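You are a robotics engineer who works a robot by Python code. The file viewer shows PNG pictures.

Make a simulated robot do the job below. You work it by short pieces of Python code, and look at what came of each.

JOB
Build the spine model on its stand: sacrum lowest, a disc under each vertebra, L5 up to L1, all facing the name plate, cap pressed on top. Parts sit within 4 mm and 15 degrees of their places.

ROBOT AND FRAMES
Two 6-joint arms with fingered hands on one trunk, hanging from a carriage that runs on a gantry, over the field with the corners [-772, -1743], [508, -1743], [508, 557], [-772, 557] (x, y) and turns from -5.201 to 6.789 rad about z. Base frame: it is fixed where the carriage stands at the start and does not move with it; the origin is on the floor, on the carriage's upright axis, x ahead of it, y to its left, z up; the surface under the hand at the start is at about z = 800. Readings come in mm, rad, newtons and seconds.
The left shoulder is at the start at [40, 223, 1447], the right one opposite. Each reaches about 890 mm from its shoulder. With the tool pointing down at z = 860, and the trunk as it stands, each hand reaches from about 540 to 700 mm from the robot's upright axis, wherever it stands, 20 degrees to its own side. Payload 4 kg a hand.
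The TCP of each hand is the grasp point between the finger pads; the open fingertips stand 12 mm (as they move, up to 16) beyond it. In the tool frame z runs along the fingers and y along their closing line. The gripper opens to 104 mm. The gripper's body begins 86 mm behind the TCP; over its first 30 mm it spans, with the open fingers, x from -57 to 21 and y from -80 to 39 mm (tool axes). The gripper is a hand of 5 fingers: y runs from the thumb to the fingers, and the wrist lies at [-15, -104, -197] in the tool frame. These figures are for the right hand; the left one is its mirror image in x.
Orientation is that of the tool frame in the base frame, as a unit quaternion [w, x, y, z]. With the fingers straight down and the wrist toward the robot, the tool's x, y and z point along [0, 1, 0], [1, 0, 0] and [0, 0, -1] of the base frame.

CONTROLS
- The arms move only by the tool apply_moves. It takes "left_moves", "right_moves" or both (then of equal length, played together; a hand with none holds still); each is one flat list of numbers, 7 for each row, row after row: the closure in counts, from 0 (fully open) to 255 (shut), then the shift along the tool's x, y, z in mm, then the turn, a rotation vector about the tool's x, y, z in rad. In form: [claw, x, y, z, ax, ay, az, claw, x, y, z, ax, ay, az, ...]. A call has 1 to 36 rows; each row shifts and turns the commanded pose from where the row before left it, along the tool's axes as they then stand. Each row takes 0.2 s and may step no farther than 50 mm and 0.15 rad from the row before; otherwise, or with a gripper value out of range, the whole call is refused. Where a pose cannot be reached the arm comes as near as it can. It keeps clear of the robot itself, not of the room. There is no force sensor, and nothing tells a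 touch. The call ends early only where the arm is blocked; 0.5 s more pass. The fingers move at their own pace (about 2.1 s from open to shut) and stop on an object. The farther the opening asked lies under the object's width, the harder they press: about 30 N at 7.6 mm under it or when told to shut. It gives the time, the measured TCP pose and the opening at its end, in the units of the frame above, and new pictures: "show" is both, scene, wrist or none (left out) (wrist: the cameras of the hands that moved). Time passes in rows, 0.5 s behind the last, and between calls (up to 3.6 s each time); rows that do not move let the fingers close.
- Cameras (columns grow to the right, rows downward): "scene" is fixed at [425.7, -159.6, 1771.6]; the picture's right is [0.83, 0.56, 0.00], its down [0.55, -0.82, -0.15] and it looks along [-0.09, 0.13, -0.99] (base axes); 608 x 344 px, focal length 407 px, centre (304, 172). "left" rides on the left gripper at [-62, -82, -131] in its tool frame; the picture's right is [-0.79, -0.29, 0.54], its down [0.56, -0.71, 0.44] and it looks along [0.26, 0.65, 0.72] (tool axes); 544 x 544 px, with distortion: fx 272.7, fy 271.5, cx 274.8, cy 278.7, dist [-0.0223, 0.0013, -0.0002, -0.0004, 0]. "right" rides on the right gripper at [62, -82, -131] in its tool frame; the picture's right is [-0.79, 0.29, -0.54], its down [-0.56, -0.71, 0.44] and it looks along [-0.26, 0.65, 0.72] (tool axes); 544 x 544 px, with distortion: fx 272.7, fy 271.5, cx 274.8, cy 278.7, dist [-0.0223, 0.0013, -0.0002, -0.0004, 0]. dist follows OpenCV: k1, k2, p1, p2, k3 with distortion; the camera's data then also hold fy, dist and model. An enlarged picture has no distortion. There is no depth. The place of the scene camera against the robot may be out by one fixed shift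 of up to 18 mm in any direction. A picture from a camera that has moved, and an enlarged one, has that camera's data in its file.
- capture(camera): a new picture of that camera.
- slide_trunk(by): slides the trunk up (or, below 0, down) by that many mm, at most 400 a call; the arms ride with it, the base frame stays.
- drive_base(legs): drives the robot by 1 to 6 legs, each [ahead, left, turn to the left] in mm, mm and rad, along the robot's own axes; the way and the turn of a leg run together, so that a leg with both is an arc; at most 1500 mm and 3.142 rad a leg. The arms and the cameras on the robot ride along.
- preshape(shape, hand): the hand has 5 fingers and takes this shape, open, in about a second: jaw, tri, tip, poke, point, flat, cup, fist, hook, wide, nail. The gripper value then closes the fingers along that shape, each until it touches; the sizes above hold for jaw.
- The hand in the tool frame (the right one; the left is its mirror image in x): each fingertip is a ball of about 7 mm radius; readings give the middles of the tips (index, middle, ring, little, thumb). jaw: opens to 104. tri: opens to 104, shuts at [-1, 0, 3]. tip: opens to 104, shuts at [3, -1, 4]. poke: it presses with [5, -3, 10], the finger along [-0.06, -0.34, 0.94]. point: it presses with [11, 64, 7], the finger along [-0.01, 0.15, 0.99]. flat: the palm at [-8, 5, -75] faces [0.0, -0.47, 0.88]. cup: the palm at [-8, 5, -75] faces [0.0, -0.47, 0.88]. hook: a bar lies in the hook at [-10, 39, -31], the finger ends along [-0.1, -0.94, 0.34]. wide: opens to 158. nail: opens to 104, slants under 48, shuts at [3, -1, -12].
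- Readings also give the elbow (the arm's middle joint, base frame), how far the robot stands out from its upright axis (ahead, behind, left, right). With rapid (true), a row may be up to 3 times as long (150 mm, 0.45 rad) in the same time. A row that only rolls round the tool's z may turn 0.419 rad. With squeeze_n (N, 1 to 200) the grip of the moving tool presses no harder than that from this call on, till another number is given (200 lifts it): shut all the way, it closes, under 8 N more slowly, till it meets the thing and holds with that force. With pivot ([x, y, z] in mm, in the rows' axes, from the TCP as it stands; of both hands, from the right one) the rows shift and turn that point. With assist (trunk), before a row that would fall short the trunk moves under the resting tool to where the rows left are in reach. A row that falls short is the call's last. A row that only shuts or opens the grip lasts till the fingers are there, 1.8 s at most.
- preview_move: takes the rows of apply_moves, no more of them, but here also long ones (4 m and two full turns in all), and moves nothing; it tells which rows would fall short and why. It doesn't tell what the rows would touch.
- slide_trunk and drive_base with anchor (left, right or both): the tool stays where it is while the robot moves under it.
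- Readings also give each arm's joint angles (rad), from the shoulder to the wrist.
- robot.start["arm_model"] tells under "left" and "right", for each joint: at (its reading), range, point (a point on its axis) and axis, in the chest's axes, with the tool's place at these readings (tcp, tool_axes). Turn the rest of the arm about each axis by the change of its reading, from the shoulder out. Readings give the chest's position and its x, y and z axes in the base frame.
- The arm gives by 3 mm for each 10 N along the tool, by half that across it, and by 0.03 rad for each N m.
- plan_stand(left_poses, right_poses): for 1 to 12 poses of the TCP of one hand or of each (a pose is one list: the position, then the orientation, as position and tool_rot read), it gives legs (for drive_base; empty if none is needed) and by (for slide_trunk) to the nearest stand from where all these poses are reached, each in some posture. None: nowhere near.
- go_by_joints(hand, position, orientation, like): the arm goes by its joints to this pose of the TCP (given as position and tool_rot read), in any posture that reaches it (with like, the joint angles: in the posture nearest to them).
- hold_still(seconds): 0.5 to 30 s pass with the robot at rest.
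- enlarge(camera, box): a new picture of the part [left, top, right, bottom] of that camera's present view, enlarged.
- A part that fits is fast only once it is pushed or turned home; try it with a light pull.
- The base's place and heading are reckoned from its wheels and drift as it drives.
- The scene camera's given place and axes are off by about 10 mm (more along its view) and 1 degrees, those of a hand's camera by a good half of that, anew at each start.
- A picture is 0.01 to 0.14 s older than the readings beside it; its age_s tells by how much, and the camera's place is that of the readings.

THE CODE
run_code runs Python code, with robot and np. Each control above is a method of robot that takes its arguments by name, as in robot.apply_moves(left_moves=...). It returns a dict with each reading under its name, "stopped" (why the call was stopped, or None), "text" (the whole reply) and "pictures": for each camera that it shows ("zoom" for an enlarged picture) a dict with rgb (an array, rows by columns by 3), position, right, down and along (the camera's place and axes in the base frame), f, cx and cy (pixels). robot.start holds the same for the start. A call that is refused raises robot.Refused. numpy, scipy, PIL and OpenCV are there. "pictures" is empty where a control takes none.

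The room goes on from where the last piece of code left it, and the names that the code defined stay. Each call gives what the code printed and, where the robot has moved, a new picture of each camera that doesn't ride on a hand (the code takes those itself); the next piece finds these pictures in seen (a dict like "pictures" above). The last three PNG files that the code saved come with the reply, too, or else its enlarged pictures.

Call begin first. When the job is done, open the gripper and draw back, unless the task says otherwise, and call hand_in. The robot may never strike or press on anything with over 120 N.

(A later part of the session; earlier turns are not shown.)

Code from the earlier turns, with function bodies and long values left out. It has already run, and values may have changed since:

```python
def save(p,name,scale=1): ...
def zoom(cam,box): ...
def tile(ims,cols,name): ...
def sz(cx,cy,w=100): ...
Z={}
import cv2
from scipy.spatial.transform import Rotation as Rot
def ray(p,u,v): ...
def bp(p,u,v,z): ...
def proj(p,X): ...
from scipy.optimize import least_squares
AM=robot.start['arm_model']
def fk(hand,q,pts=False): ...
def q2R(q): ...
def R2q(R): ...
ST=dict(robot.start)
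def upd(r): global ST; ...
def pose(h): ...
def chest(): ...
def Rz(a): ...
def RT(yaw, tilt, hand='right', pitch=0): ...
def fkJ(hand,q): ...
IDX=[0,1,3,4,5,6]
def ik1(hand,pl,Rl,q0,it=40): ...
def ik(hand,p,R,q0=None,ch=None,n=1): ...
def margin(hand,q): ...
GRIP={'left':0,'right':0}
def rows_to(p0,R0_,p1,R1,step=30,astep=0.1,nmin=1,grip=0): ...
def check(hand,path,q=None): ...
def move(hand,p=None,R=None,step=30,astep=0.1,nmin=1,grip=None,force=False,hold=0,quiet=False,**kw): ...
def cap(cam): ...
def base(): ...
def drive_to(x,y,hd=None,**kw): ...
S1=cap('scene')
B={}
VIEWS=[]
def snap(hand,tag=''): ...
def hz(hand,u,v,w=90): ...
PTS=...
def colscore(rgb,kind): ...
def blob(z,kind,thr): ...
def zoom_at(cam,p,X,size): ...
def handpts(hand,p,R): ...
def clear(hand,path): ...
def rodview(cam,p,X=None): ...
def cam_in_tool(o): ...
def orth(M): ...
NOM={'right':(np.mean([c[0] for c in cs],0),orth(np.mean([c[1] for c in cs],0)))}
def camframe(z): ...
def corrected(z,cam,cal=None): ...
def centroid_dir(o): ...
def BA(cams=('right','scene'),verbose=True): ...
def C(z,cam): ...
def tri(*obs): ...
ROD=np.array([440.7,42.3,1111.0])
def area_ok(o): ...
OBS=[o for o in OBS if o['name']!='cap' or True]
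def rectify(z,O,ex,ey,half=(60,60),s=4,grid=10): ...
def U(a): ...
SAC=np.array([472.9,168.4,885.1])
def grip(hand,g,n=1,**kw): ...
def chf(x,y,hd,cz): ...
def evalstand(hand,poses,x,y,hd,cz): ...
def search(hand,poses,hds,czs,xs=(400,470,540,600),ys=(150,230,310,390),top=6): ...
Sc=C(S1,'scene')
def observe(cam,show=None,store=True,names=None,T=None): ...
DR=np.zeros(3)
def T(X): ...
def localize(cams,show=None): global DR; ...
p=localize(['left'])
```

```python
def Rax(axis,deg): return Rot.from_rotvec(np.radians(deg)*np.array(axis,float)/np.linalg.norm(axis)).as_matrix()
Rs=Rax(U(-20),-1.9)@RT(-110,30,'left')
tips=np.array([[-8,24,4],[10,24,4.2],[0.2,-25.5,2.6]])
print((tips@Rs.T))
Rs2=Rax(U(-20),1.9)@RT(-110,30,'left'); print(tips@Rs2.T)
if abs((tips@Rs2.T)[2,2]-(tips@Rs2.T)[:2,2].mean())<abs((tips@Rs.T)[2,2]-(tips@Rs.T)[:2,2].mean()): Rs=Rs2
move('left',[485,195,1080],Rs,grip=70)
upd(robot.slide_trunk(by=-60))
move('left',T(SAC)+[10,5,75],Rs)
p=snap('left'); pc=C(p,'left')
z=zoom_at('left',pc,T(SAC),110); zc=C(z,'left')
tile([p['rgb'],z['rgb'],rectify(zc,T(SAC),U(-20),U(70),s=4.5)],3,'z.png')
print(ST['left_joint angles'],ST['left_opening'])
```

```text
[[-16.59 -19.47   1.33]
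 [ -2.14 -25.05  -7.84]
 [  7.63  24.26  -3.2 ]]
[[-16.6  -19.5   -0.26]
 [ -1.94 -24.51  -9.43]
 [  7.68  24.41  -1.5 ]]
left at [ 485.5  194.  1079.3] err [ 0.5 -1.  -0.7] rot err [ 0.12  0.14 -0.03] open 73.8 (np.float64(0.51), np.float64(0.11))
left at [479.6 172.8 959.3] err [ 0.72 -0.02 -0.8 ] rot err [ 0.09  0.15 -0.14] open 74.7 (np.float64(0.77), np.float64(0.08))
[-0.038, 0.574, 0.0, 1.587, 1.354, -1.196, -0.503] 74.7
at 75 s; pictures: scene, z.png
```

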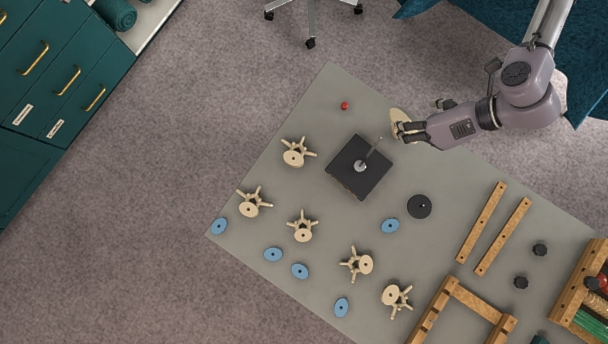

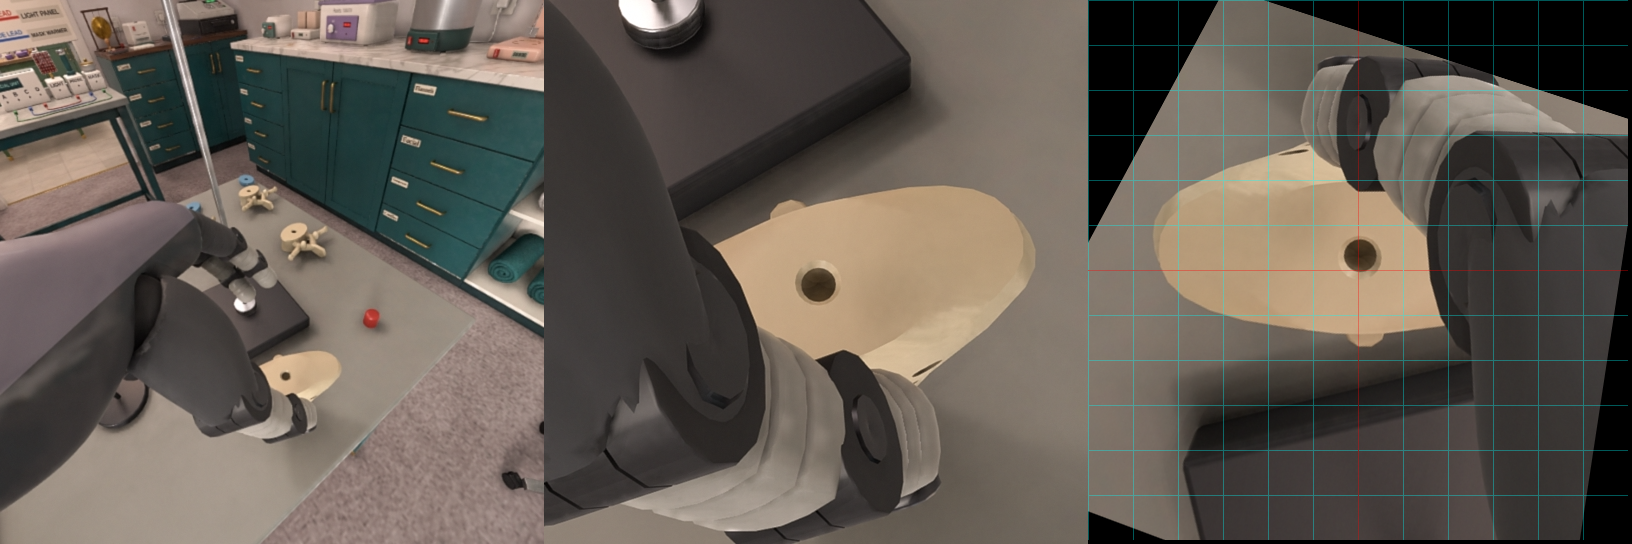

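```python
def find_hole(zc,X,ex=(1,0,0),ey=(0,1,0),half=12,s=16,depth=1.2):
    n=np.cross(ex,ey); O=np.array(X,float)-n*depth
    im=rectify(zc,O,ex,ey,(half,half),s,0); g=cv2.GaussianBlur(im.astype(np.float32).sum(2),(0,0),1.5)
    bgv=np.median(g); lo=np.percentile(g,2)
    m=(g<lo+(bgv-lo)*0.5).astype(np.uint8); cs,_=cv2.findContours(m,cv2.RETR_EXTERNAL,cv2.CHAIN_APPROX_NONE)
    cs=[c for c in cs if 15*s*s<cv2.contourArea(c)<75*s*s]
    if not cs: return None,im
    c=min(cs,key=lambda c:np.linalg.norm(c[:,0].mean(0)-half*s))[:,0].astype(float)
    r=least_squares(lambda x:np.hypot(c[:,0]-x[0],c[:,1]-x[1])-x[2],[*c.mean(0),3.6*s],loss='soft_l1').x
    im=im.copy(); cv2.circle(im,(int(r[0]),int(r[1])),int(r[2]),(255,0,0),1)
    Y=np.array(X,float)+np.array(ex)*(r[0]/s-half)+np.array(ey)*(half-r[1]/s)
    return (Y,r[2]/s),im
h,im=find_hole(zc,T(SAC)); print(h)
Hs=h[0]
ctr=(tips[:2].mean(0)+tips[2])/2
gp=Hs+U(-20)*5.5+[0,0,876.5-Hs[2]]-Rs@ctr; print(gp,gp+tips@Rs.T)
move('left',gp+[0,0,25],Rs,step=15)
move('left',gp,Rs,step=8,nmin=4)
p=snap('left'); pc=C(p,'left')
z=zoom_at('left',pc,Hs,110); zc=C(z,'left')
h,im=find_hole(zc,Hs); print(h)
P,R=pose('left'); ft=np.array(ST['left_fingertips'])[[0,1,4]]@R.T+P
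print('tips rel hole',(ft-h[0])@np.array([U(-20),U(70),[0,0,1]]).T)
tile([p['rgb'],z['rgb'],im],3,'z.png')
save(sz(400,125,110),'s.png',1.5)
```

```text
(array([470.18, 170.38, 885.1 ]), np.float64(3.6033821614587507))
[476.21 167.5  879.72] [[459.63 148.03 881.06]
 [474.08 142.44 871.89]
 [483.85 191.76 876.53]]
left at [475.1 168.2 905.9] err [-1.11  0.7   1.18] rot err [-0.04 -0.42 -0.25] open 74.7 (np.float64(0.81), np.float64(0.06))
left at [476.6 167.1 878.6] err [ 0.39 -0.4  -1.12] rot err [-0.26  0.1  -0.06] open 74.7 (np.float64(0.82), np.float64(0.04))
(array([469.76, 170.24, 885.1 ]), np.float64(3.6171617745229487))
tips rel hole [[ -2.9  -45.81  -2.81]
 [ 14.19 -46.78 -13.  ]
 [  6.24  44.76 -10.85]]
at 78 s; pictures: scene, z.png, s.png
```

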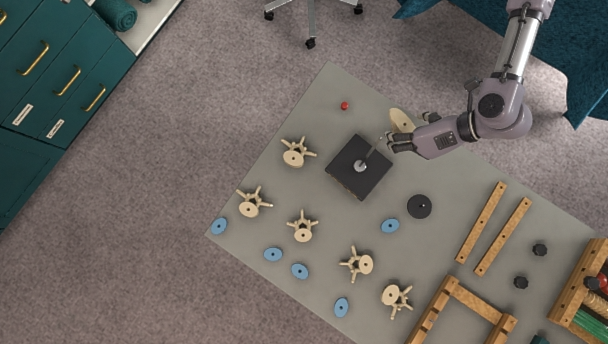

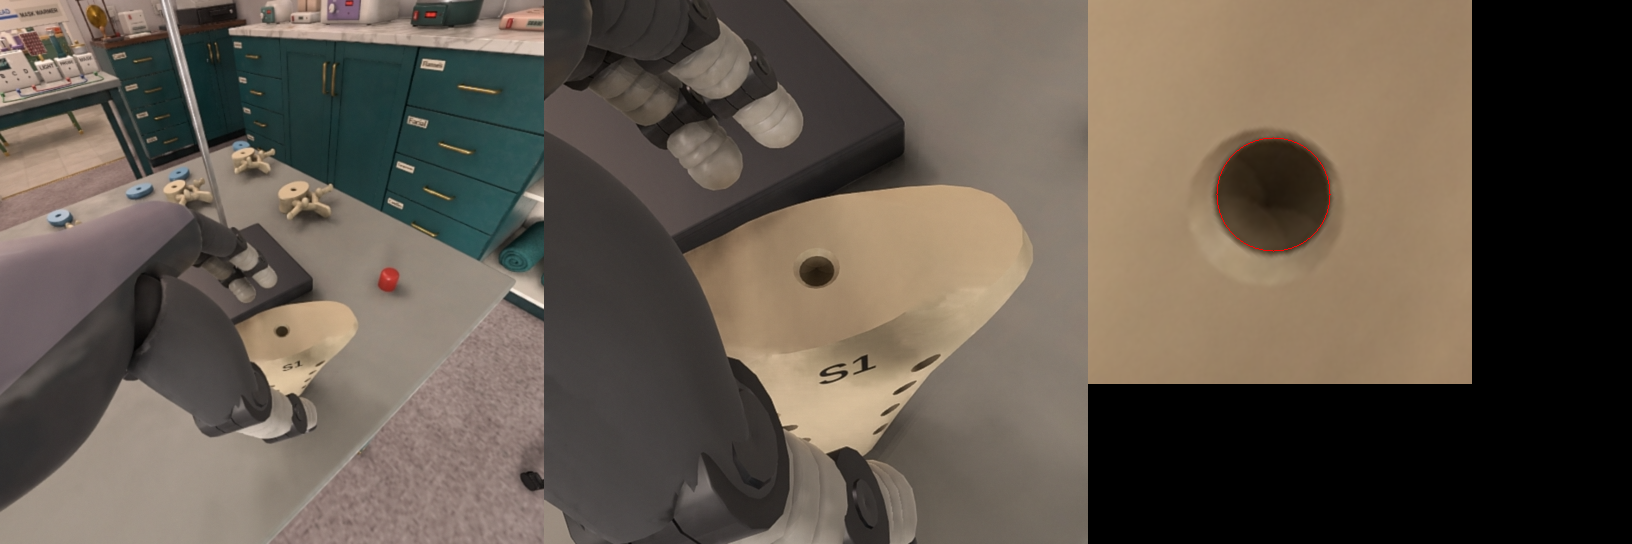

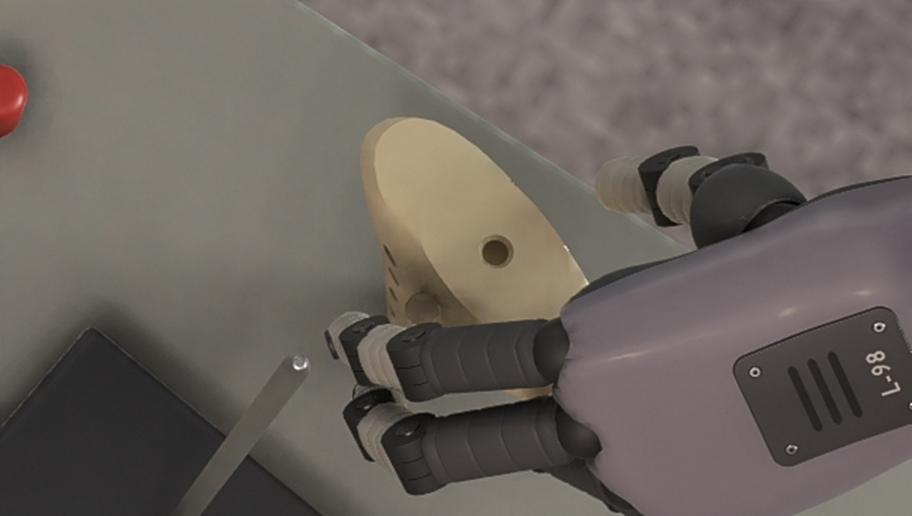

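```python
def look_hole(hand,X,size=110,**kw):
    p=snap(hand); pc=C(p,hand); z=zoom_at(hand,pc,X,size); zc=C(z,hand); h,im=find_hole(zc,X,**kw)
    return h,p,zc,im
grip('left',150,2)
h,p,zc0,im=look_hole('left',Hs); P,R=pose('left'); ft=np.array(ST['left_fingertips'])[[0,1,4]]@R.T+P
print(h,ST['left_opening'],'tips rel hole',(ft-h[0])@np.array([U(-20),U(70),[0,0,1]]).T)
P0s,R0s=P,R; H0=h[0]
grip('left',255,3,squeeze_n=12)
h,p,zc,im=look_hole('left',Hs); P,R=pose('left'); ft=np.array(ST['left_fingertips'])[[0,1,4]]@R.T+P
print(h,ST['left_opening'],P,'tips rel hole',(ft-h[0])@np.array([U(-20),U(70),[0,0,1]]).T)
tile([zc0['rgb'],zc['rgb'],sz(400,125,110)['rgb']],3,'z.png')
```

```text
(array([469.72, 170.26, 885.1 ]), np.float64(3.643131269775191)) 43.6 tips rel hole [[ -1.38 -30.17  -4.61]
 [ 13.96 -29.38 -13.28]
 [  5.98  29.22  -8.81]]
(array([469.89, 170.38, 885.1 ]), np.float64(3.6670722344817617)) 29.8 [476.6 166.8 879. ] tips rel hole [[ -0.59 -21.49  -5.83]
 [ 14.18 -22.49 -14.21]
 [  5.36  23.7   -9.95]]
at 82 s; pictures: scene, z.png
```

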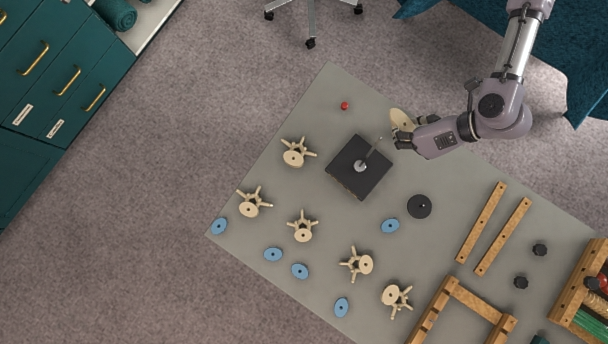

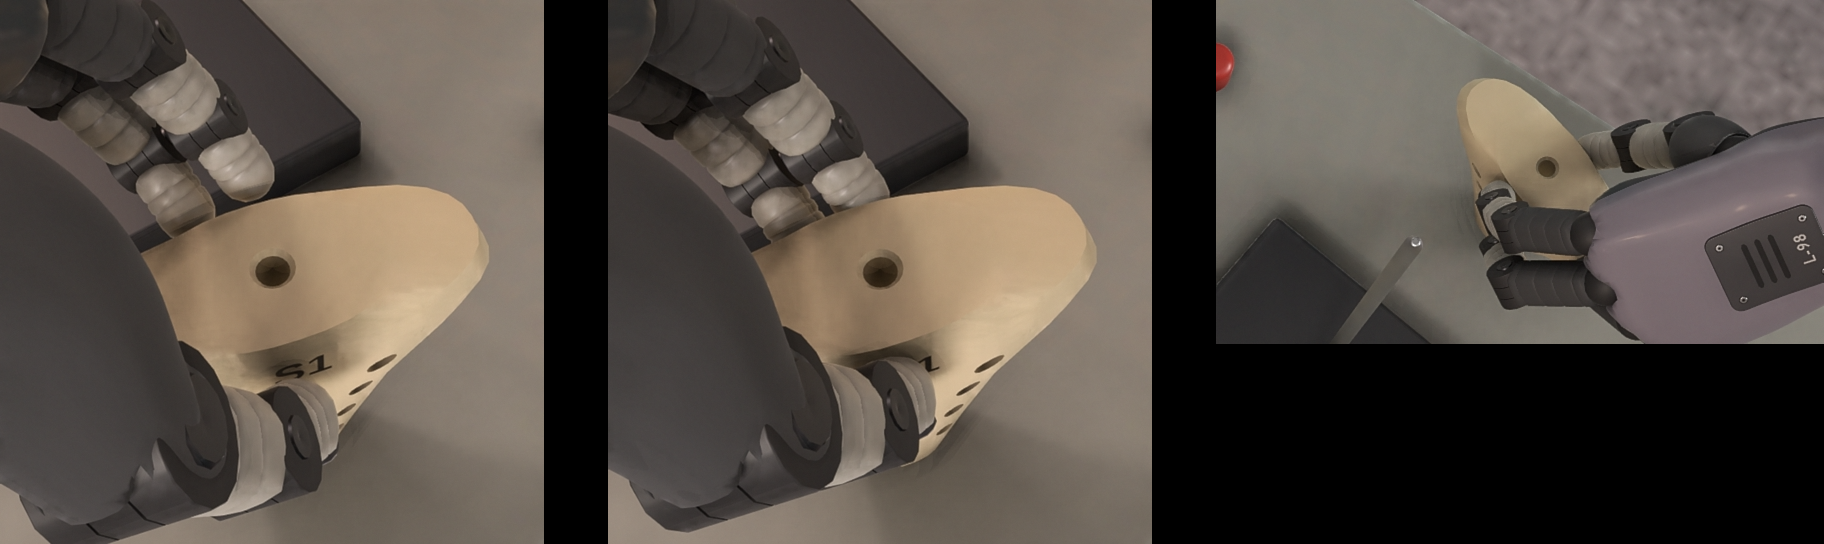

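```python
def nominal(hand):
    cs=[]
    for vw in VIEWS:
        if vw['hand']==hand:
            p,R=vw['pose']; o,Rc=camframe(vw['pic']); cs.append((R.T@(o-p),R.T@Rc))
    return np.mean([c[0] for c in cs],0),orth(np.mean([c[1] for c in cs],0)),np.std([c[0] for c in cs],0),len(cs)
for h_ in('left','right'):
    n=nominal(h_); print(h_,n); NOM[h_]=(np.array([-62 if h_=='left' else 62,-82,-131.]),n[1])
def tool_from_pic(z,hand):
    o,Rc=camframe(z); R=Rc@NOM[hand][1].T; return o-R@NOM[hand][0],R
def boxzoom(hand,box): return zoom(hand,[float(b) for b in box])
BOX=[190,240,380,430]
ref=boxzoom('left',BOX)
P,R=tool_from_pic(zc if False else p,'left')
HELD=dict(top=R.T@(h[0]-P),up=R.T@np.array([0,0,1.]),front=R.T@U(70),H=85)
print(HELD)
move('left',pose('left')[0]+[0,0,20],step=4)
z2=boxzoom('left',BOX)
def diffimg(a,b):
    a=np.asarray(a['rgb']).astype(int);b=np.asarray(b['rgb']).astype(int); return np.clip(128+(b-a)*2,0,255)
tile([ref['rgb'],z2['rgb'],diffimg(ref,z2)],3,'z.png')
```

```text
left (array([ -61.2 ,  -82.02, -131.49]), array([[-0.79,  0.56,  0.26],
       [-0.29, -0.71,  0.65],
       [ 0.54,  0.44,  0.72]]), array([0.94, 1.17, 0.69]), 12)
right (array([  60.66,  -81.65, -131.78]), array([[-0.79, -0.56, -0.26],
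       [ 0.29, -0.71,  0.65],
       [-0.54,  0.44,  0.72]]), array([0.61, 1.15, 0.84]), 12)
{'top': array([-9.04,  0.5 , -1.02]), 'up': array([-0.5 ,  0.04, -0.86]), 'front': array([-0.02, -1.  , -0.03]), 'H': 85}
left at [477.  166.5 900.2] err [ 0.4 -0.3  1.2] rot err [ 0.27 -0.08  0.18] open 29.4 (np.float64(0.82), np.float64(0.02))
at 84 s; pictures: scene, z.png
```

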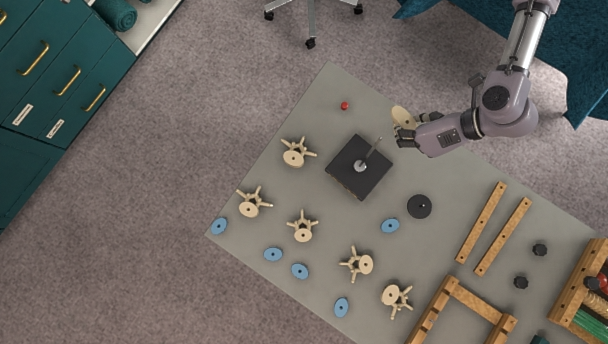

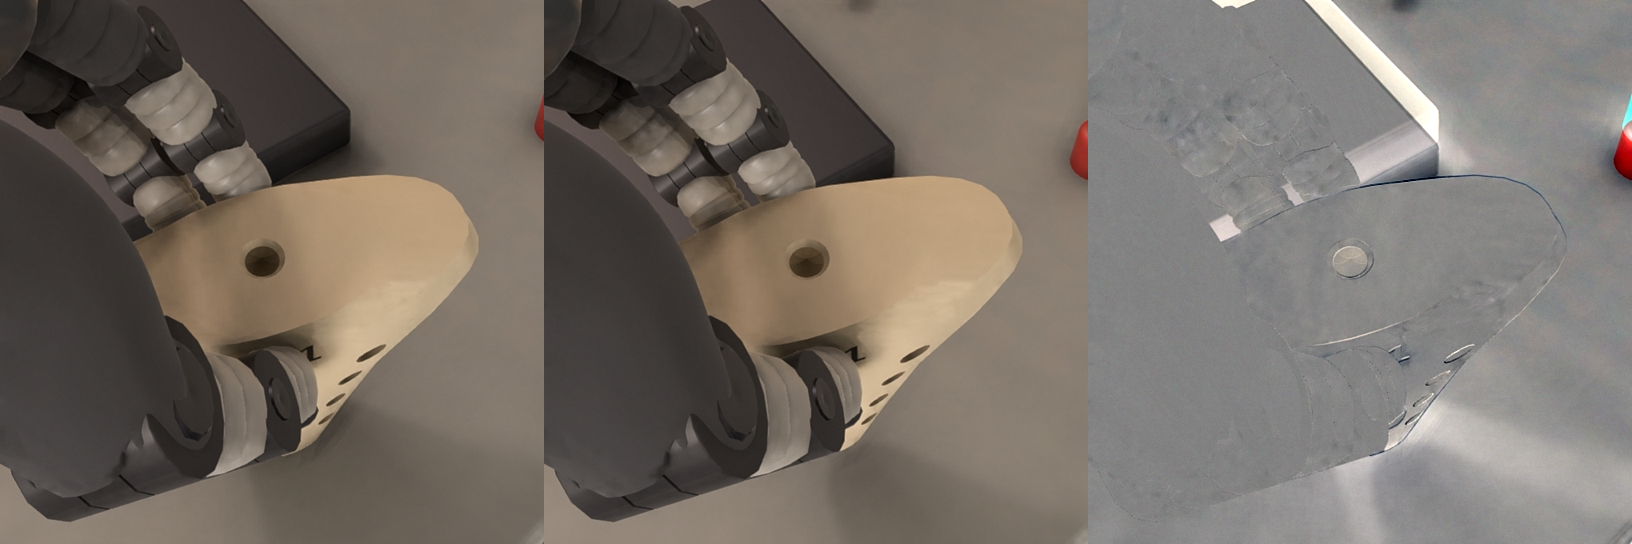

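```python
NOM['left']=(np.array([-61,-81.8,-131.6]),NOM['left'][1]); NOM['right']=(np.array([61,-81.8,-131.6]),NOM['right'][1])
P,R=tool_from_pic(p,'left'); HELD=dict(top=R.T@(h[0]-P),up=R.T@np.array([0,0,1.]),front=R.T@U(70),H=85)
move('left',pose('left')[0]+[15,25,130],step=20)
upd(robot.slide_trunk(by=58))
def relpose(x,y,z):
    b=base(); return np.r_[b[:2],0]+Rz(np.degrees(b[2]))@np.array([x,y,z])
def hd(): return np.degrees(base()[2])
move('left',pose('left')[0]+[20,0,150],step=25)
move('left',relpose(520,310,1250),Rz(hd()+110)@Rs,step=20,astep=0.06)
print(ST['left_joint angles'])
z2=boxzoom('left',BOX)
tile([ref['rgb'],z2['rgb'],diffimg(ref,z2)],3,'z.png')
```

```text
left at [ 491.3  191.3 1030.4] err [-0.7 -0.2  0.2] rot err [0. 0. 0.] open 29.7 (np.float64(0.69), np.float64(0.08))
left at [ 508.5  189.  1238.2] err [-1.6 -1.3  0.4] rot err [-0.1  -0.12  0.15] open 28.7 (np.float64(0.48), np.float64(0.2))
left at [ 492.7   61.7 1251.1] err [3.95 2.83 1.1 ] rot err [ 0.34  0.54 -0.25] open 29.1 (np.float64(0.43), np.float64(0.21))
[0.169, 0.679, 0.0, 2.044, 0.986, -1.278, 0.531]
at 91 s; pictures: scene, z.png
```

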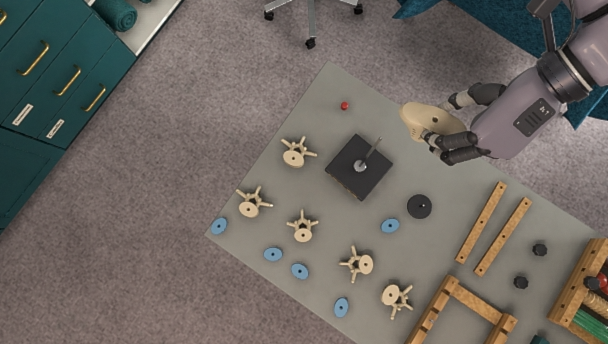

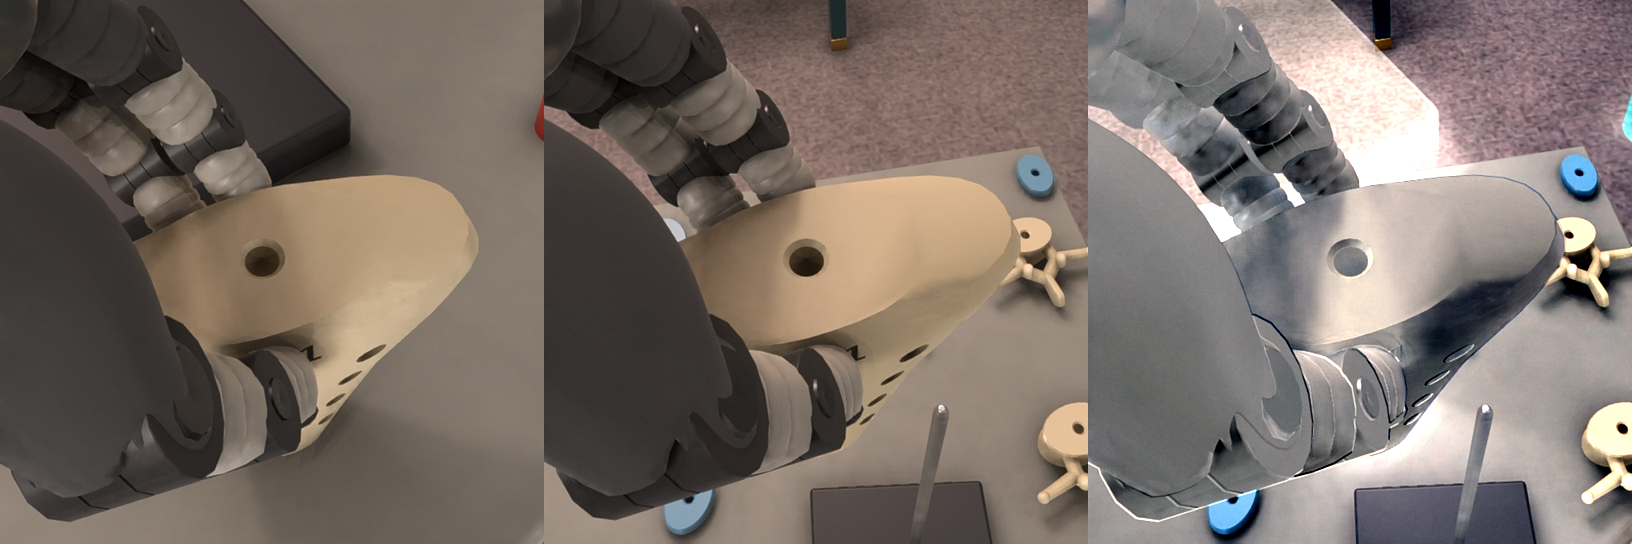

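```python
drive_to(0,0,65)
drive_to(0,-585)
drive_to(470,-585)
z2=boxzoom('left',BOX)
tile([z2['rgb'],cap('left')['rgb'],cap('right')['rgb']],3,'z.png')
```

```text
base [3.1, 4.1, 1.118] chest [1.8, 6.2, 1543.1] R [516.2, 310.9, 1238.9] L [-51.2, 608.5, 1250.3]
base [-0.3, -594.3, 1.119] chest [-2.2, -595.3, 1542.5] R [513.5, -289.9, 1240.0] L [-52.7, 7.9, 1250.1]
base [464.4, -578.5, 1.128] chest [464.8, -580.3, 1544.4] R [978.5, -272.7, 1240.0] L [410.7, 21.4, 1250.7]
at 106 s; pictures: scene, z.png
```

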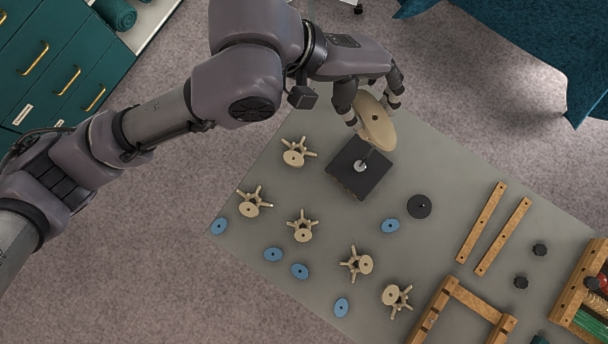

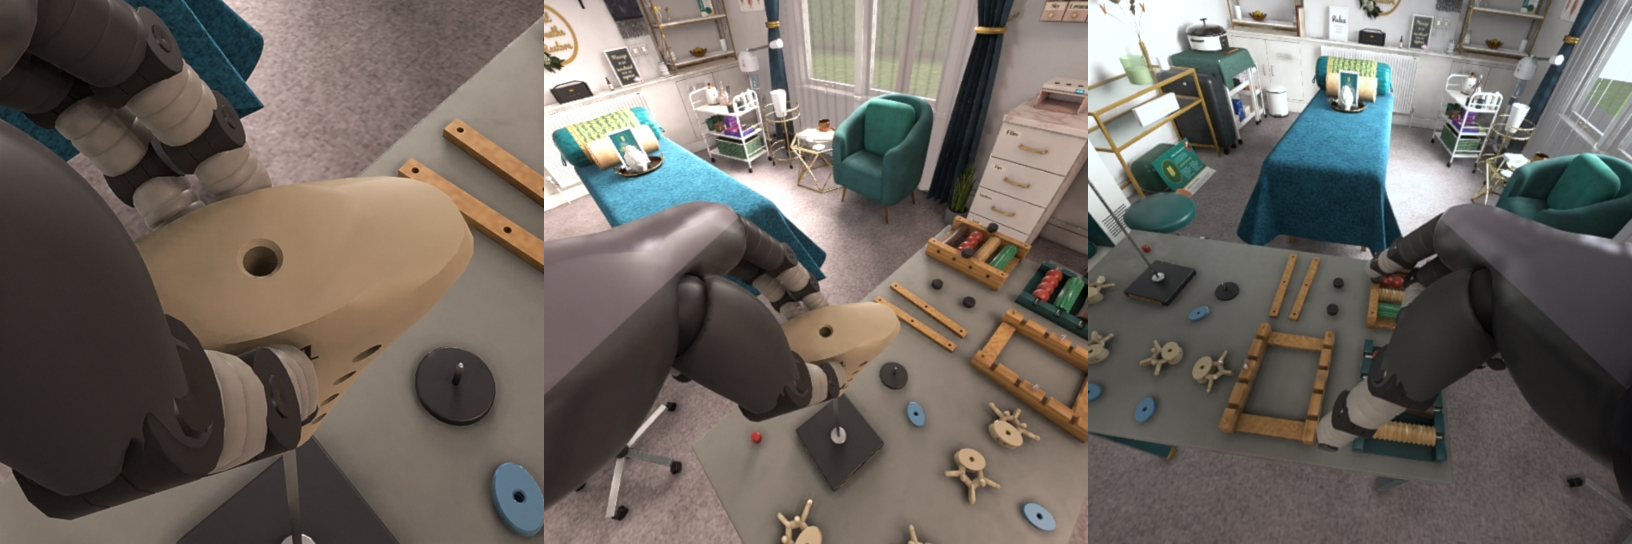

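```python
localize(['left','right'])
from scipy.optimize import minimize
def plan_view(hand,targets,az,el=0,dist=280,zmin=950,keep=150,ch=None,seeds=8,w_az=1.0):
    c,Cc=chest() if ch is None else ch; rg=np.array(AM[hand]['range']); s=1 if hand=='right' else -1
    tg=np.atleast_2d(targets); tc=tg.mean(0); want=-(U(az)*np.cos(np.radians(el))+np.array([0,0,np.sin(np.radians(el))]))
    def st(x):
        q=np.zeros(7); q[IDX]=x; Tt,Rt,J,Pj=fkJ(hand,q); return q,c+Cc@Tt,Cc@Rt,c+Pj@Cc.T
    def f(x):
        q,p,R,Pj=st(x); o=p+R@NOM[hand][0]; Rc=R@NOM[hand][1]
        v=tc-o; d=np.linalg.norm(v); r=list((v/d-want)*10*w_az)+[(d-dist)/60]
        for t in tg:
            cc=Rc.T@(t-o); zz=max(cc[2],20); u=s*cc[0]/zz; w=cc[1]/zz
            r+=[max(0,-u-0.8)*30,max(0,u-0.8)*30,max(0,-w-0.8)*30,max(0,w-0.8)*30,max(0,min(u+0.25,w+0.4))*30,max(0,40-cc[2])/10]
        X,rad=handpts(hand,p,R); X=np.r_[X,Pj[2:4]]; rad=np.r_[rad,60,60]
        r+=list(np.maximum(0,zmin-(X[:,2]-rad))/5)+list(np.maximum(0,keep-(np.hypot(*(X[:,:2]-tc[:2]).T)-rad))/5)
        r+=list(np.maximum(0,0.25-(x-rg[IDX,0]))*20)+list(np.maximum(0,0.25-(rg[IDX,1]-x))*20)+[max(0,x[4]+0.35)*20,max(0,0.6-x[2])*20]
        r+=list((x-np.array([0.3,0.5,1.5,0.9,-1.2,0]))*0.15)
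        return np.array(r)
    rs=np.random.RandomState(1); best=None
    for k in range(seeds):
        x0=np.array([0.3,0.5,1.5,0.9,-1.2,0])+rs.randn(6)*(0.4 if k else 0)
        so=least_squares(f,x0,max_nfev=60)
        if best is None or so.cost<best.cost: best=so
    q,p,R,Pj=st(best.x); o=p+R@NOM[hand][0]; v=o-tc
    print('cost',round(best.cost,2),'q',q,'tcp',p,'cam',o,'az',np.degrees(np.arctan2(v[1],v[0])).round(),'el',np.degrees(np.arcsin(v[2]/np.linalg.norm(v))).round(),'d',np.linalg.norm(v).round())
    return p,R,q
tipO=T(ROD)
for az in (-7,-25,-45):
    pv=plan_view('right',[tipO+[0,0,90],tipO-[0,0,60]],az,0)
```

```text
left [('d4', 0.98), ('d5', 0.99), ('cap', 0.28)]
right [('d4', 0.98), ('d5', 1.0), ('cap', 0.42)]
DR [0.82 2.87 0.04] res [array([ 0.3, -1.1]), array([ 0.2, -0.5]), array([0.1, 0. ]), array([-0.3,  1.7]), array([-1. ,  1.6]), array([-1.4,  0.7])]
cost 1.11 q [ 0.77 -0.17  0.    0.6   1.48 -1.67  2.07] tcp [ 617.29  -30.36 1197.96] cam [ 773.76  -25.75 1141.15] az -12.0 el 3.0 d 340.0
cost 0.36 q [ 0.78 -0.17  0.    0.6   1.65 -1.19 -2.46] tcp [ 654.24   50.22 1165.62] cam [ 730.27  -91.59 1122.71] az -25.0 el -1.0 d 320.0
cost 0.17 q [ 0.53 -0.16  0.    0.6   2.24 -1.08 -1.77] tcp [ 631.     -3.7  1141.57] cam [ 657.27 -167.24 1124.48] az -45.0 el -0.0 d 303.0
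at 107 s; pictures: scene, 283_zoom.png, 284_zoom.png, 285_zoom.png
```

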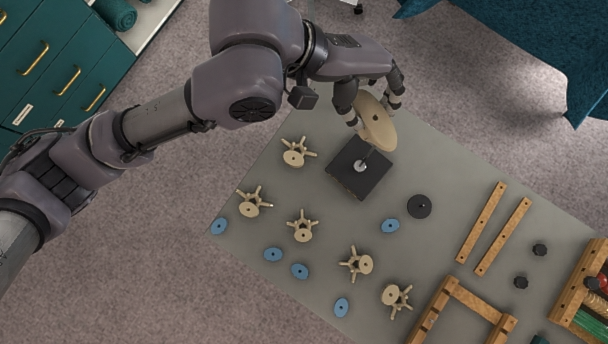

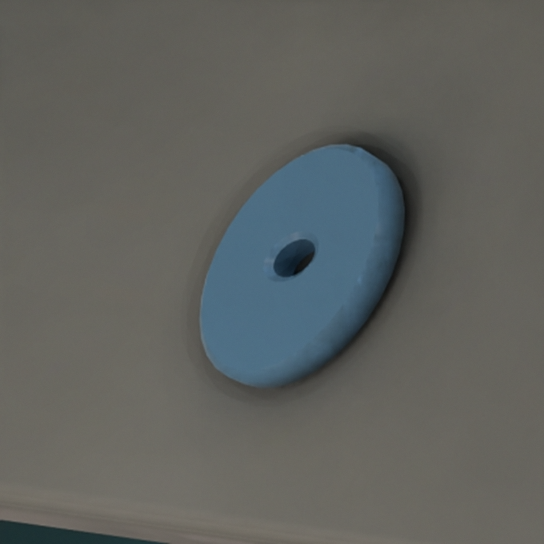

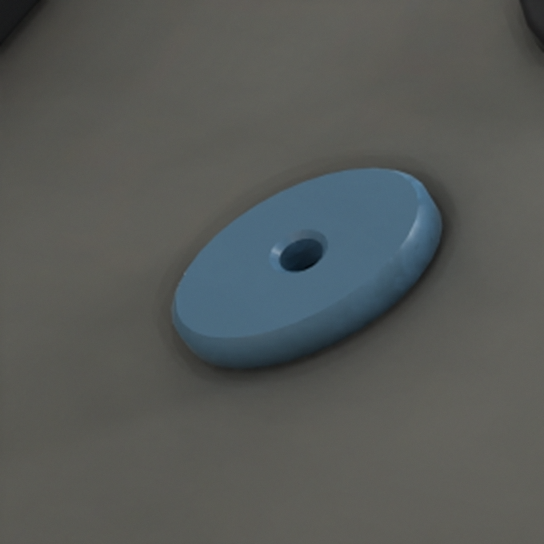

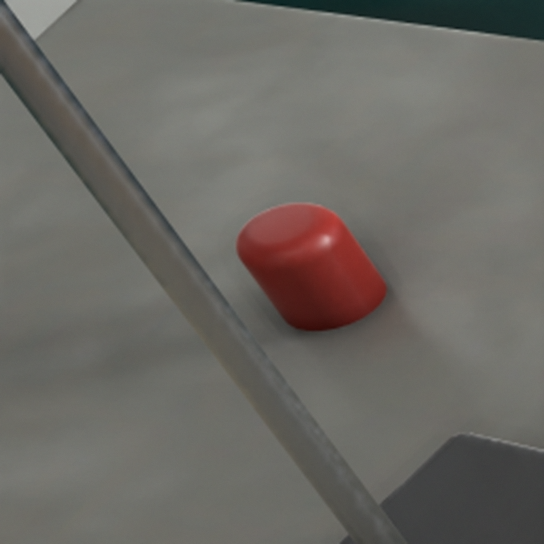

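```python
FRONT=-96.7
def held_target(Hd,top,front):
    up=Hd['up']/np.linalg.norm(Hd['up']); f=Hd['front']-up*np.dot(up,Hd['front']); f/=np.linalg.norm(f)
    A=np.array([f,np.cross(up,f),up]).T; Bw=np.array([U(front),U(front+90),[0,0,1]]).T
    R=Bw@A.T; return np.array(top)-R@Hd['top'],R
def qpath(hand,q1,step=35,astep=0.11):
    c,Cc=chest(); q0=np.array(ST[hand+'_joint angles']); 
    for n in range(1,200):
        ps=[fkJ(hand,q0+(q1-q0)*k/n)[:2] for k in range(n+1)]
        if all(np.linalg.norm(a[0]-b[0])<step and np.linalg.norm(cv2.Rodrigues(a[1].T@b[1])[0])<astep for a,b in zip(ps,ps[1:])): break
    rows=[[float(GRIP[hand])]+list(a[1].T@(b[0]-a[0]))+list(cv2.Rodrigues(a[1].T@b[1])[0].ravel()) for a,b in zip(ps,ps[1:])]
    return rows,[(c+Cc@p,Cc@R) for p,R in ps[1:]]
def move_q(hand,q1,zmin=900,drmin=60,dother=60):
    rows,path=qpath(hand,q1); zc_,dr=clear(hand,path)
    oh='left' if hand=='right' else 'right'; Xo,ro=handpts(oh,*pose(oh))
    c,Cc=chest(); Pj=c+fkJ(oh,np.array(ST[oh+'_joint angles']))[3]@Cc.T
    Xo=np.r_[Xo,[Pj[2]+(Pj[4]-Pj[2])*t for t in(0,.25,.5,.75)]]; ro=np.r_[ro,[60]*4]
    do=min((np.linalg.norm(X[:,None]-Xo[None],axis=2)-r[:,None]-ro[None]).min() for X,r in (handpts(hand,p,R) for p,R in path))
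    print('rows',len(rows),'zmin',zc_,'rod',dr,'other',round(do))
    if zc_<zmin or dr<drmin or do<dother: raise Exception('too close')
    for i in range(0,len(rows),36):
        r=upd(robot.apply_moves(**{hand+'_moves':[float(x) for row in rows[i:i+36] for x in row]}))
        if r['stopped']: break
    print(hand,pose(hand)[0],ST[hand+'_joint angles'])
pt,Rt_=held_target(HELD,tipO+[0,0,85+25],FRONT)
move('left',pt,Rt_,step=10,astep=0.05)
pvA=plan_view('right',[tipO+[0,0,110],tipO-[0,0,40]],-30,-12)
pvB=plan_view('right',[tipO+[0,0,110],tipO-[0,0,40]],-95,-12)
move_q('right',pvA[2])
p=snap('right'); pc=C(p,'right')
zA=C(zoom_at('right',pc,tipO+[0,0,55],170),'right'); zA2=C(zoom_at('right',pc,tipO+[0,0,15],60),'right')
tile([p['rgb'],zA['rgb'],zA2['rgb']],3,'z.png')
```

```text
left at [ 435.    45.3 1213.8] err [-0.36 -0.1  -1.75] rot err [-0.24  0.24 -0.27] open 28.3 (np.float64(0.47), np.float64(0.07))
cost 0.22 q [ 0.67 -0.16  0.    0.6   1.9  -1.13 -2.71] tcp [ 653.34   40.79 1149.24] cam [ 699.62 -104.45 1082.2 ] az -30.0 el -12.0 d 305.0
cost 8.58 q [-0.2  -0.25  0.    1.21  2.52 -1.41 -2.56] tcp [ 562.58 -215.42 1143.61] cam [ 521.92 -347.28 1050.41] az -78.0 el -13.0 d 412.0
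rows 19 zmin 1046 rod 174 other 151
right [ 653.4   38.3 1145.7] [0.663, -0.162, 0.0, 0.609, 1.904, -1.129, -2.709]
at 114 s; pictures: scene, z.png
```

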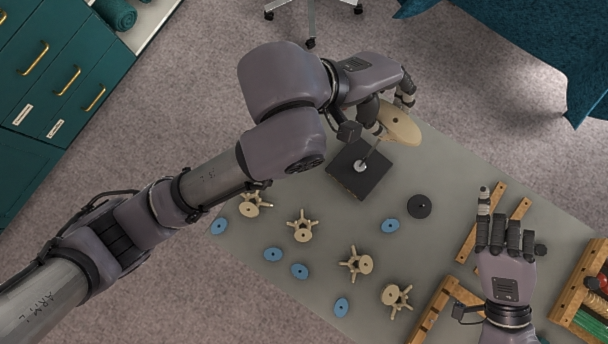

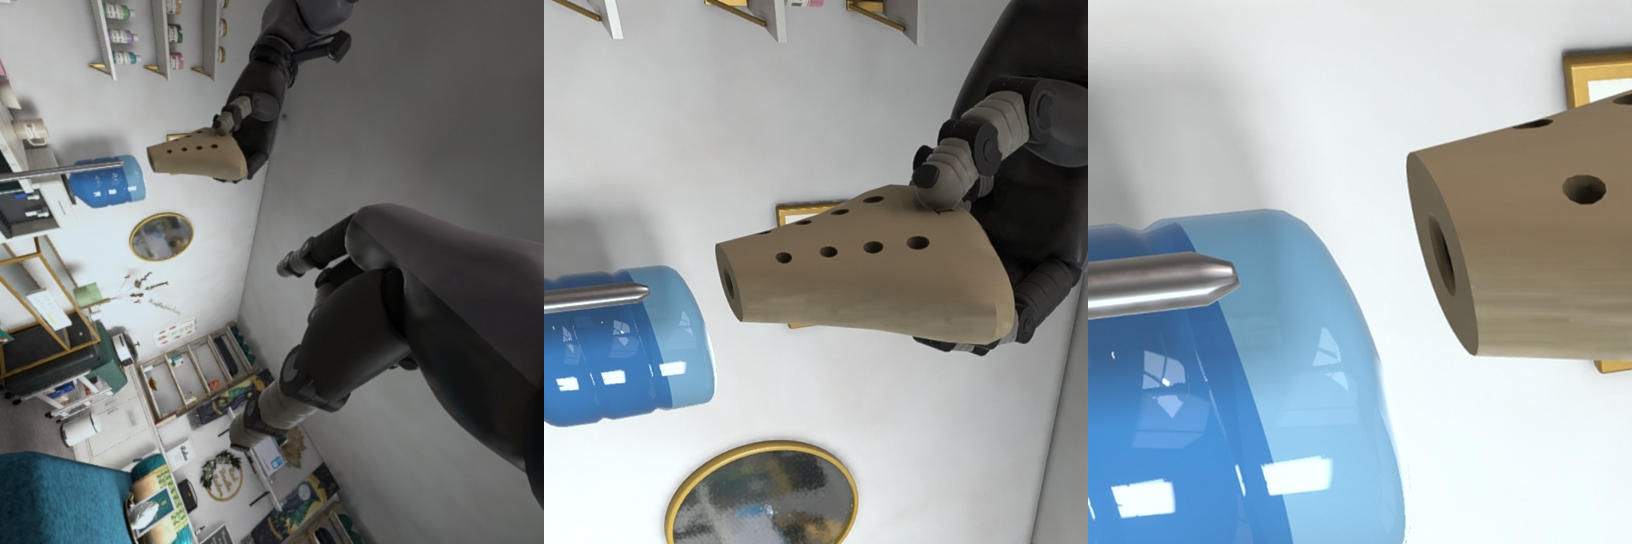

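```python
def sideview(zc,O,half=(35,70),s=7,grid=10):
    v=np.array(O)-zc['position']; az=np.degrees(np.arctan2(v[1],v[0]))
    return rectify(zc,O,U(az-90),[0,0,1],half,s,grid),az-90
zS=C(zoom_at('scene',C(cap('scene'),'scene'),ROD+[0,0,110],110),'scene')
pvB=plan_view('right',[tipO+[0,0,110],tipO-[0,0,40]],-80,-12,keep=130)
move_q('right',pvB[2])
p=snap('right'); pc=C(p,'right')
zB=C(zoom_at('right',pc,tipO+[0,0,55],150),'right'); zB2=C(zoom_at('right',pc,tipO+[0,0,15],60),'right')
a,aa=sideview(zA,tipO+[0,0,50],(55,75),6); b,ab=sideview(zB,tipO+[0,0,50],(55,75),6)
print(aa,ab)
tile([a,b],2,'a.png')
tile([zA2['rgb'],zB2['rgb'],zS['rgb']],3,'z.png')
```

```text
cost 3.47 q [-0.07 -0.21  0.    1.11  2.53 -1.08 -2.25] tcp [ 603.4  -148.32 1097.32] cam [ 562.45 -305.08 1058.83] az -71.0 el -13.0 d 381.0
rows 11 zmin 950 rod 163 other 154
right [ 606.7  -79.5 1101.4] [0.171, -0.197, 0.0, 0.951, 2.328, -1.098, -2.398]
58.750613803602306 27.558312158122604
at 117 s; pictures: scene, a.png, z.png
```

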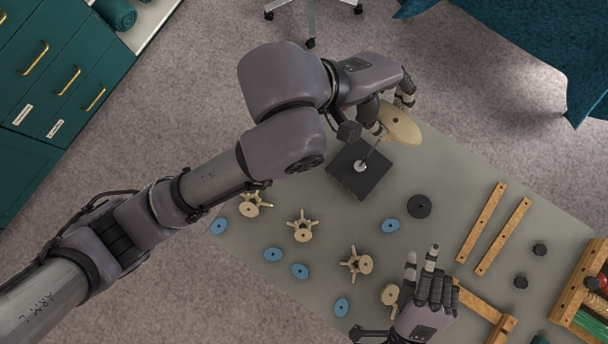

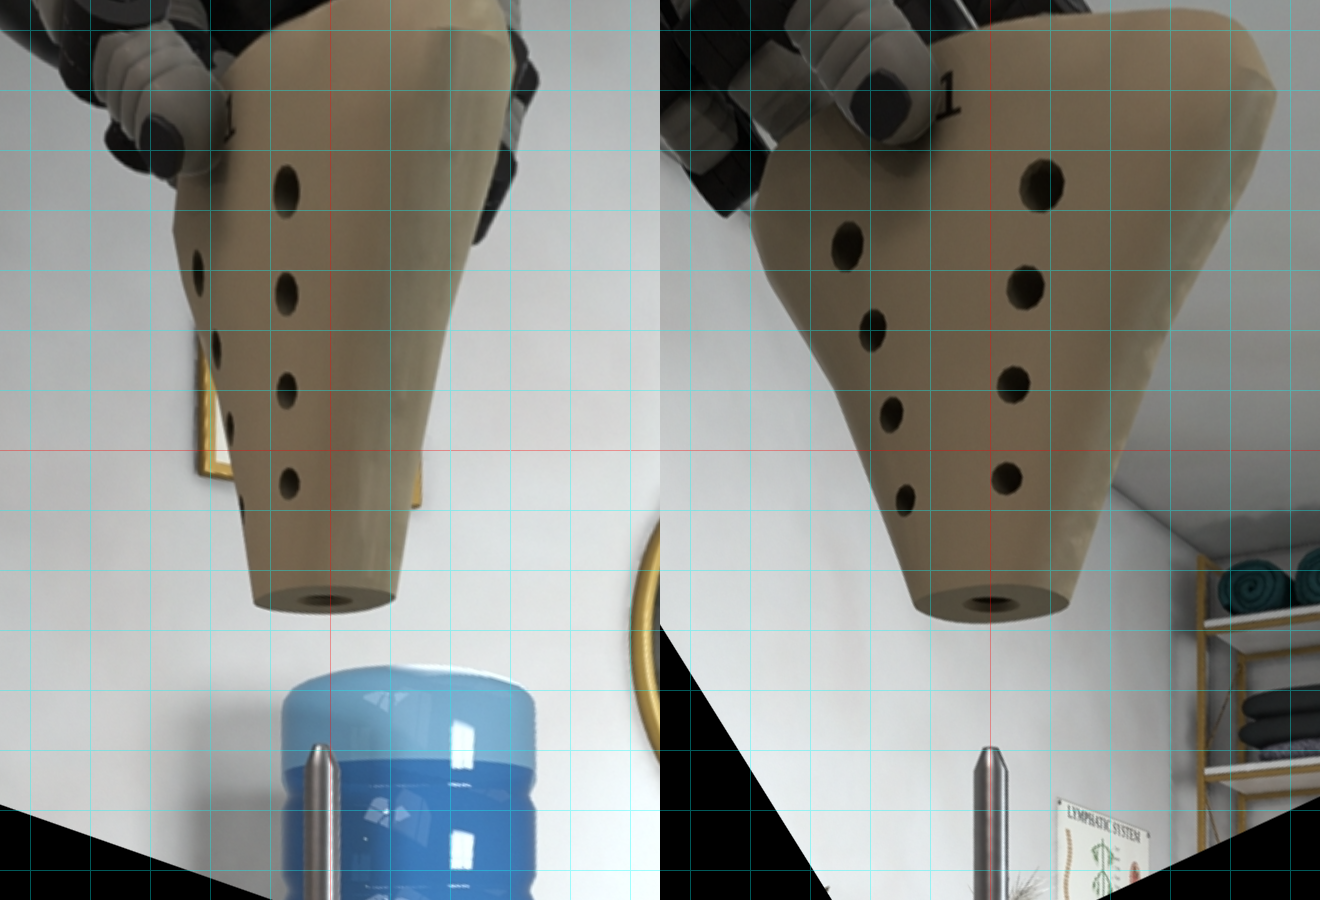

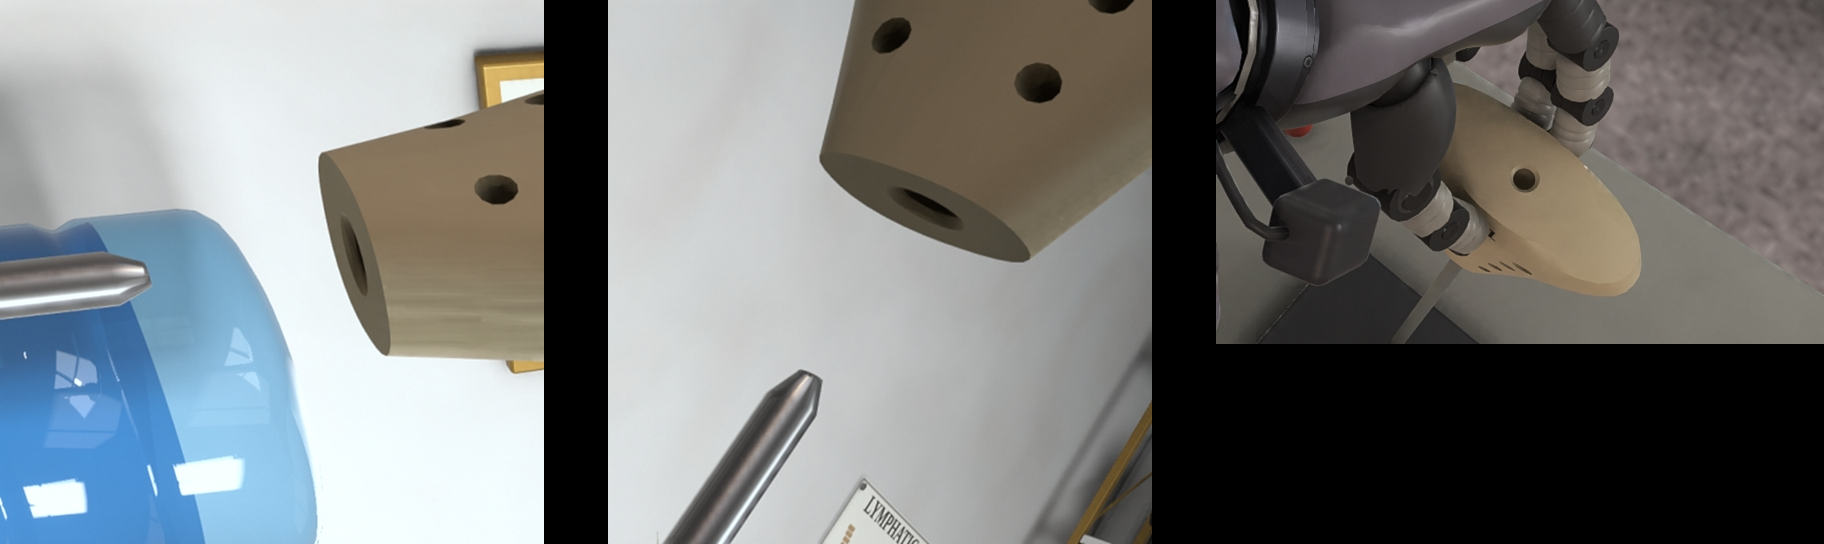

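```python
zs_=C(Z['stand'],'scene'); zb_=C(B['stand'],'scene')
print('rod tip scene',bp(zs_,387,53,1111),bp(zb_,933-608,709-688,1111),'base',bp(zs_,294,176,830.5),bp(zb_,250,121,830.5))
h,im=find_hole(zS,ROD+[0,0,109.2]); print(h)
p=snap('left'); P,R=tool_from_pic(p,'left'); top=P+R@HELD['top']
z=C(zoom_at('left',C(p,'left'),top,80),'left'); h2,im2=find_hole(z,top); print(top,h2,tipO,R@HELD['up'])
tile([im,im2,rectify(zS,ROD+[0,0,109.2],U(-6.7),U(83.3),s=4)],3,'z.png')
```

```text
rod tip scene [ 441.75   41.79 1111.  ] [ 441.58   41.3  1111.  ] base [440.84  41.71 830.5 ] [440.99  42.36 830.5 ]
(array([ 443.32,   41.61, 1220.2 ]), np.float64(3.6133772283965557))
[ 441.75   45.28 1220.34] (array([ 441.46,   45.76, 1220.34]), np.float64(3.584267973159435)) [ 441.52   45.17 1111.  ] [0. 0. 1.]
at 117 s; pictures: scene, z.png
```

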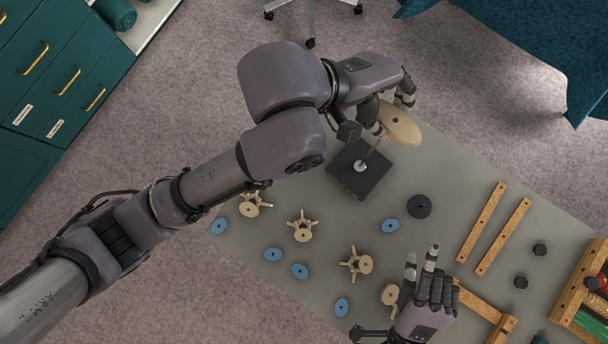

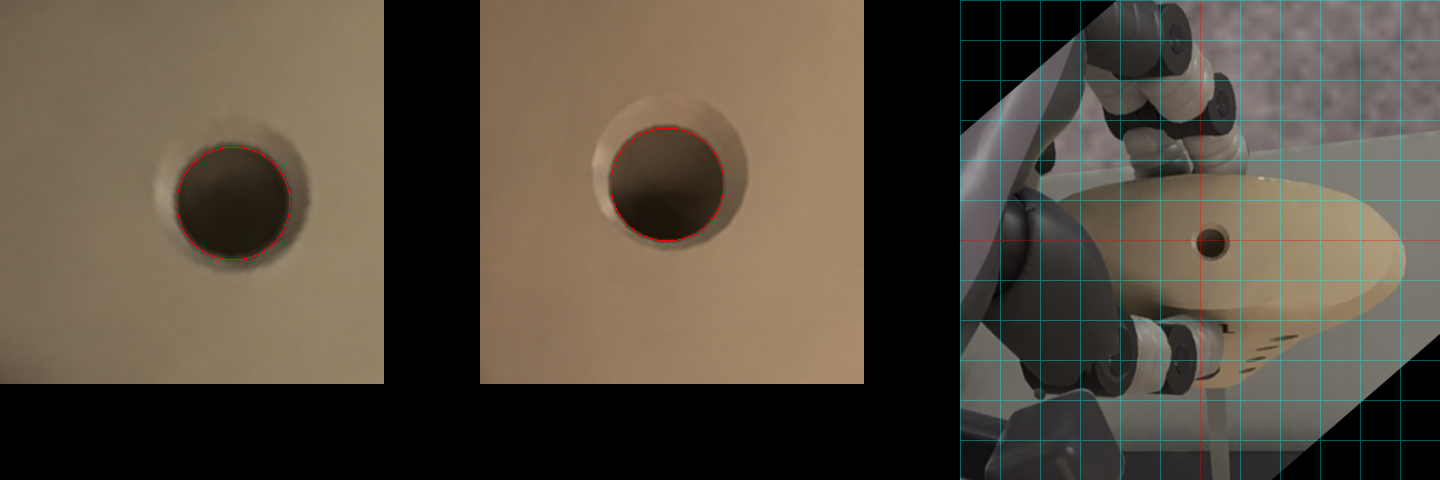

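```python
def fused(hand):
    p1,R1=pose(hand); p2,R2=tool_from_pic(cap(hand),hand); return (p1+p2)/2,orth(R1+R2)
def rel(hand,d,rv=(0,0,0),about=None,step=8,nmin=1,hold=0,**kw):
    P,R=fused(hand); dR=Rot.from_rotvec(np.radians(np.array(rv,float))).as_matrix()
    a=P if about is None else np.array(about,float)
    P1=a+dR@(P-a)+np.array(d,float)
    rows,path=rows_to(P,R,P1,dR@R,step,0.05,nmin,GRIP[hand]); ok,q,info=check(hand,path)
    if not ok: raise Exception(f'unreachable {q} {info}')
    rows+=[[float(GRIP[hand]),0,0,0,0,0,0]]*hold
    for i in range(0,len(rows),36):
        r=upd(robot.apply_moves(**{hand+'_moves':[x for row in rows[i:i+36] for x in row]},**kw))
        if r['stopped']: break
    Pn,Rn=fused(hand); print(hand,Pn,'moved',Pn-P,'rot',np.degrees(Rot.from_matrix(Rn@R.T).as_rotvec()),'open',ST[hand+'_opening'])
    return r
def watch(cam,O,size,half=(30,30),s=9):
    p=cap(cam); z=C(zoom_at(cam,C(p,cam),O,size),cam); im,a=sideview(z,O,half,s); return im,z,a
rel('left',[0.3,-0.9,-20],(-0.3,-0.8,0),about=tipO+[0,0,24],step=5)
im,z,a=watch('right',tipO+[0,0,10],70)
refL=boxzoom('left',BOX)
zS=C(zoom_at('scene',C(cap('scene'),'scene'),ROD+[0,0,90],110),'scene'); h,imh=find_hole(zS,ROD+[0,0,89.2]); print(h)
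tile([im,refL['rgb']],2,'z.png')
```

```text
left [ 434.32   44.05 1193.98] moved [ -0.91  -1.56 -20.57] rot [-0.15 -0.68  0.58] open 28.3
(array([ 442.76,   40.77, 1200.2 ]), np.float64(3.628144958612571))
at 118 s; pictures: scene, z.png
```

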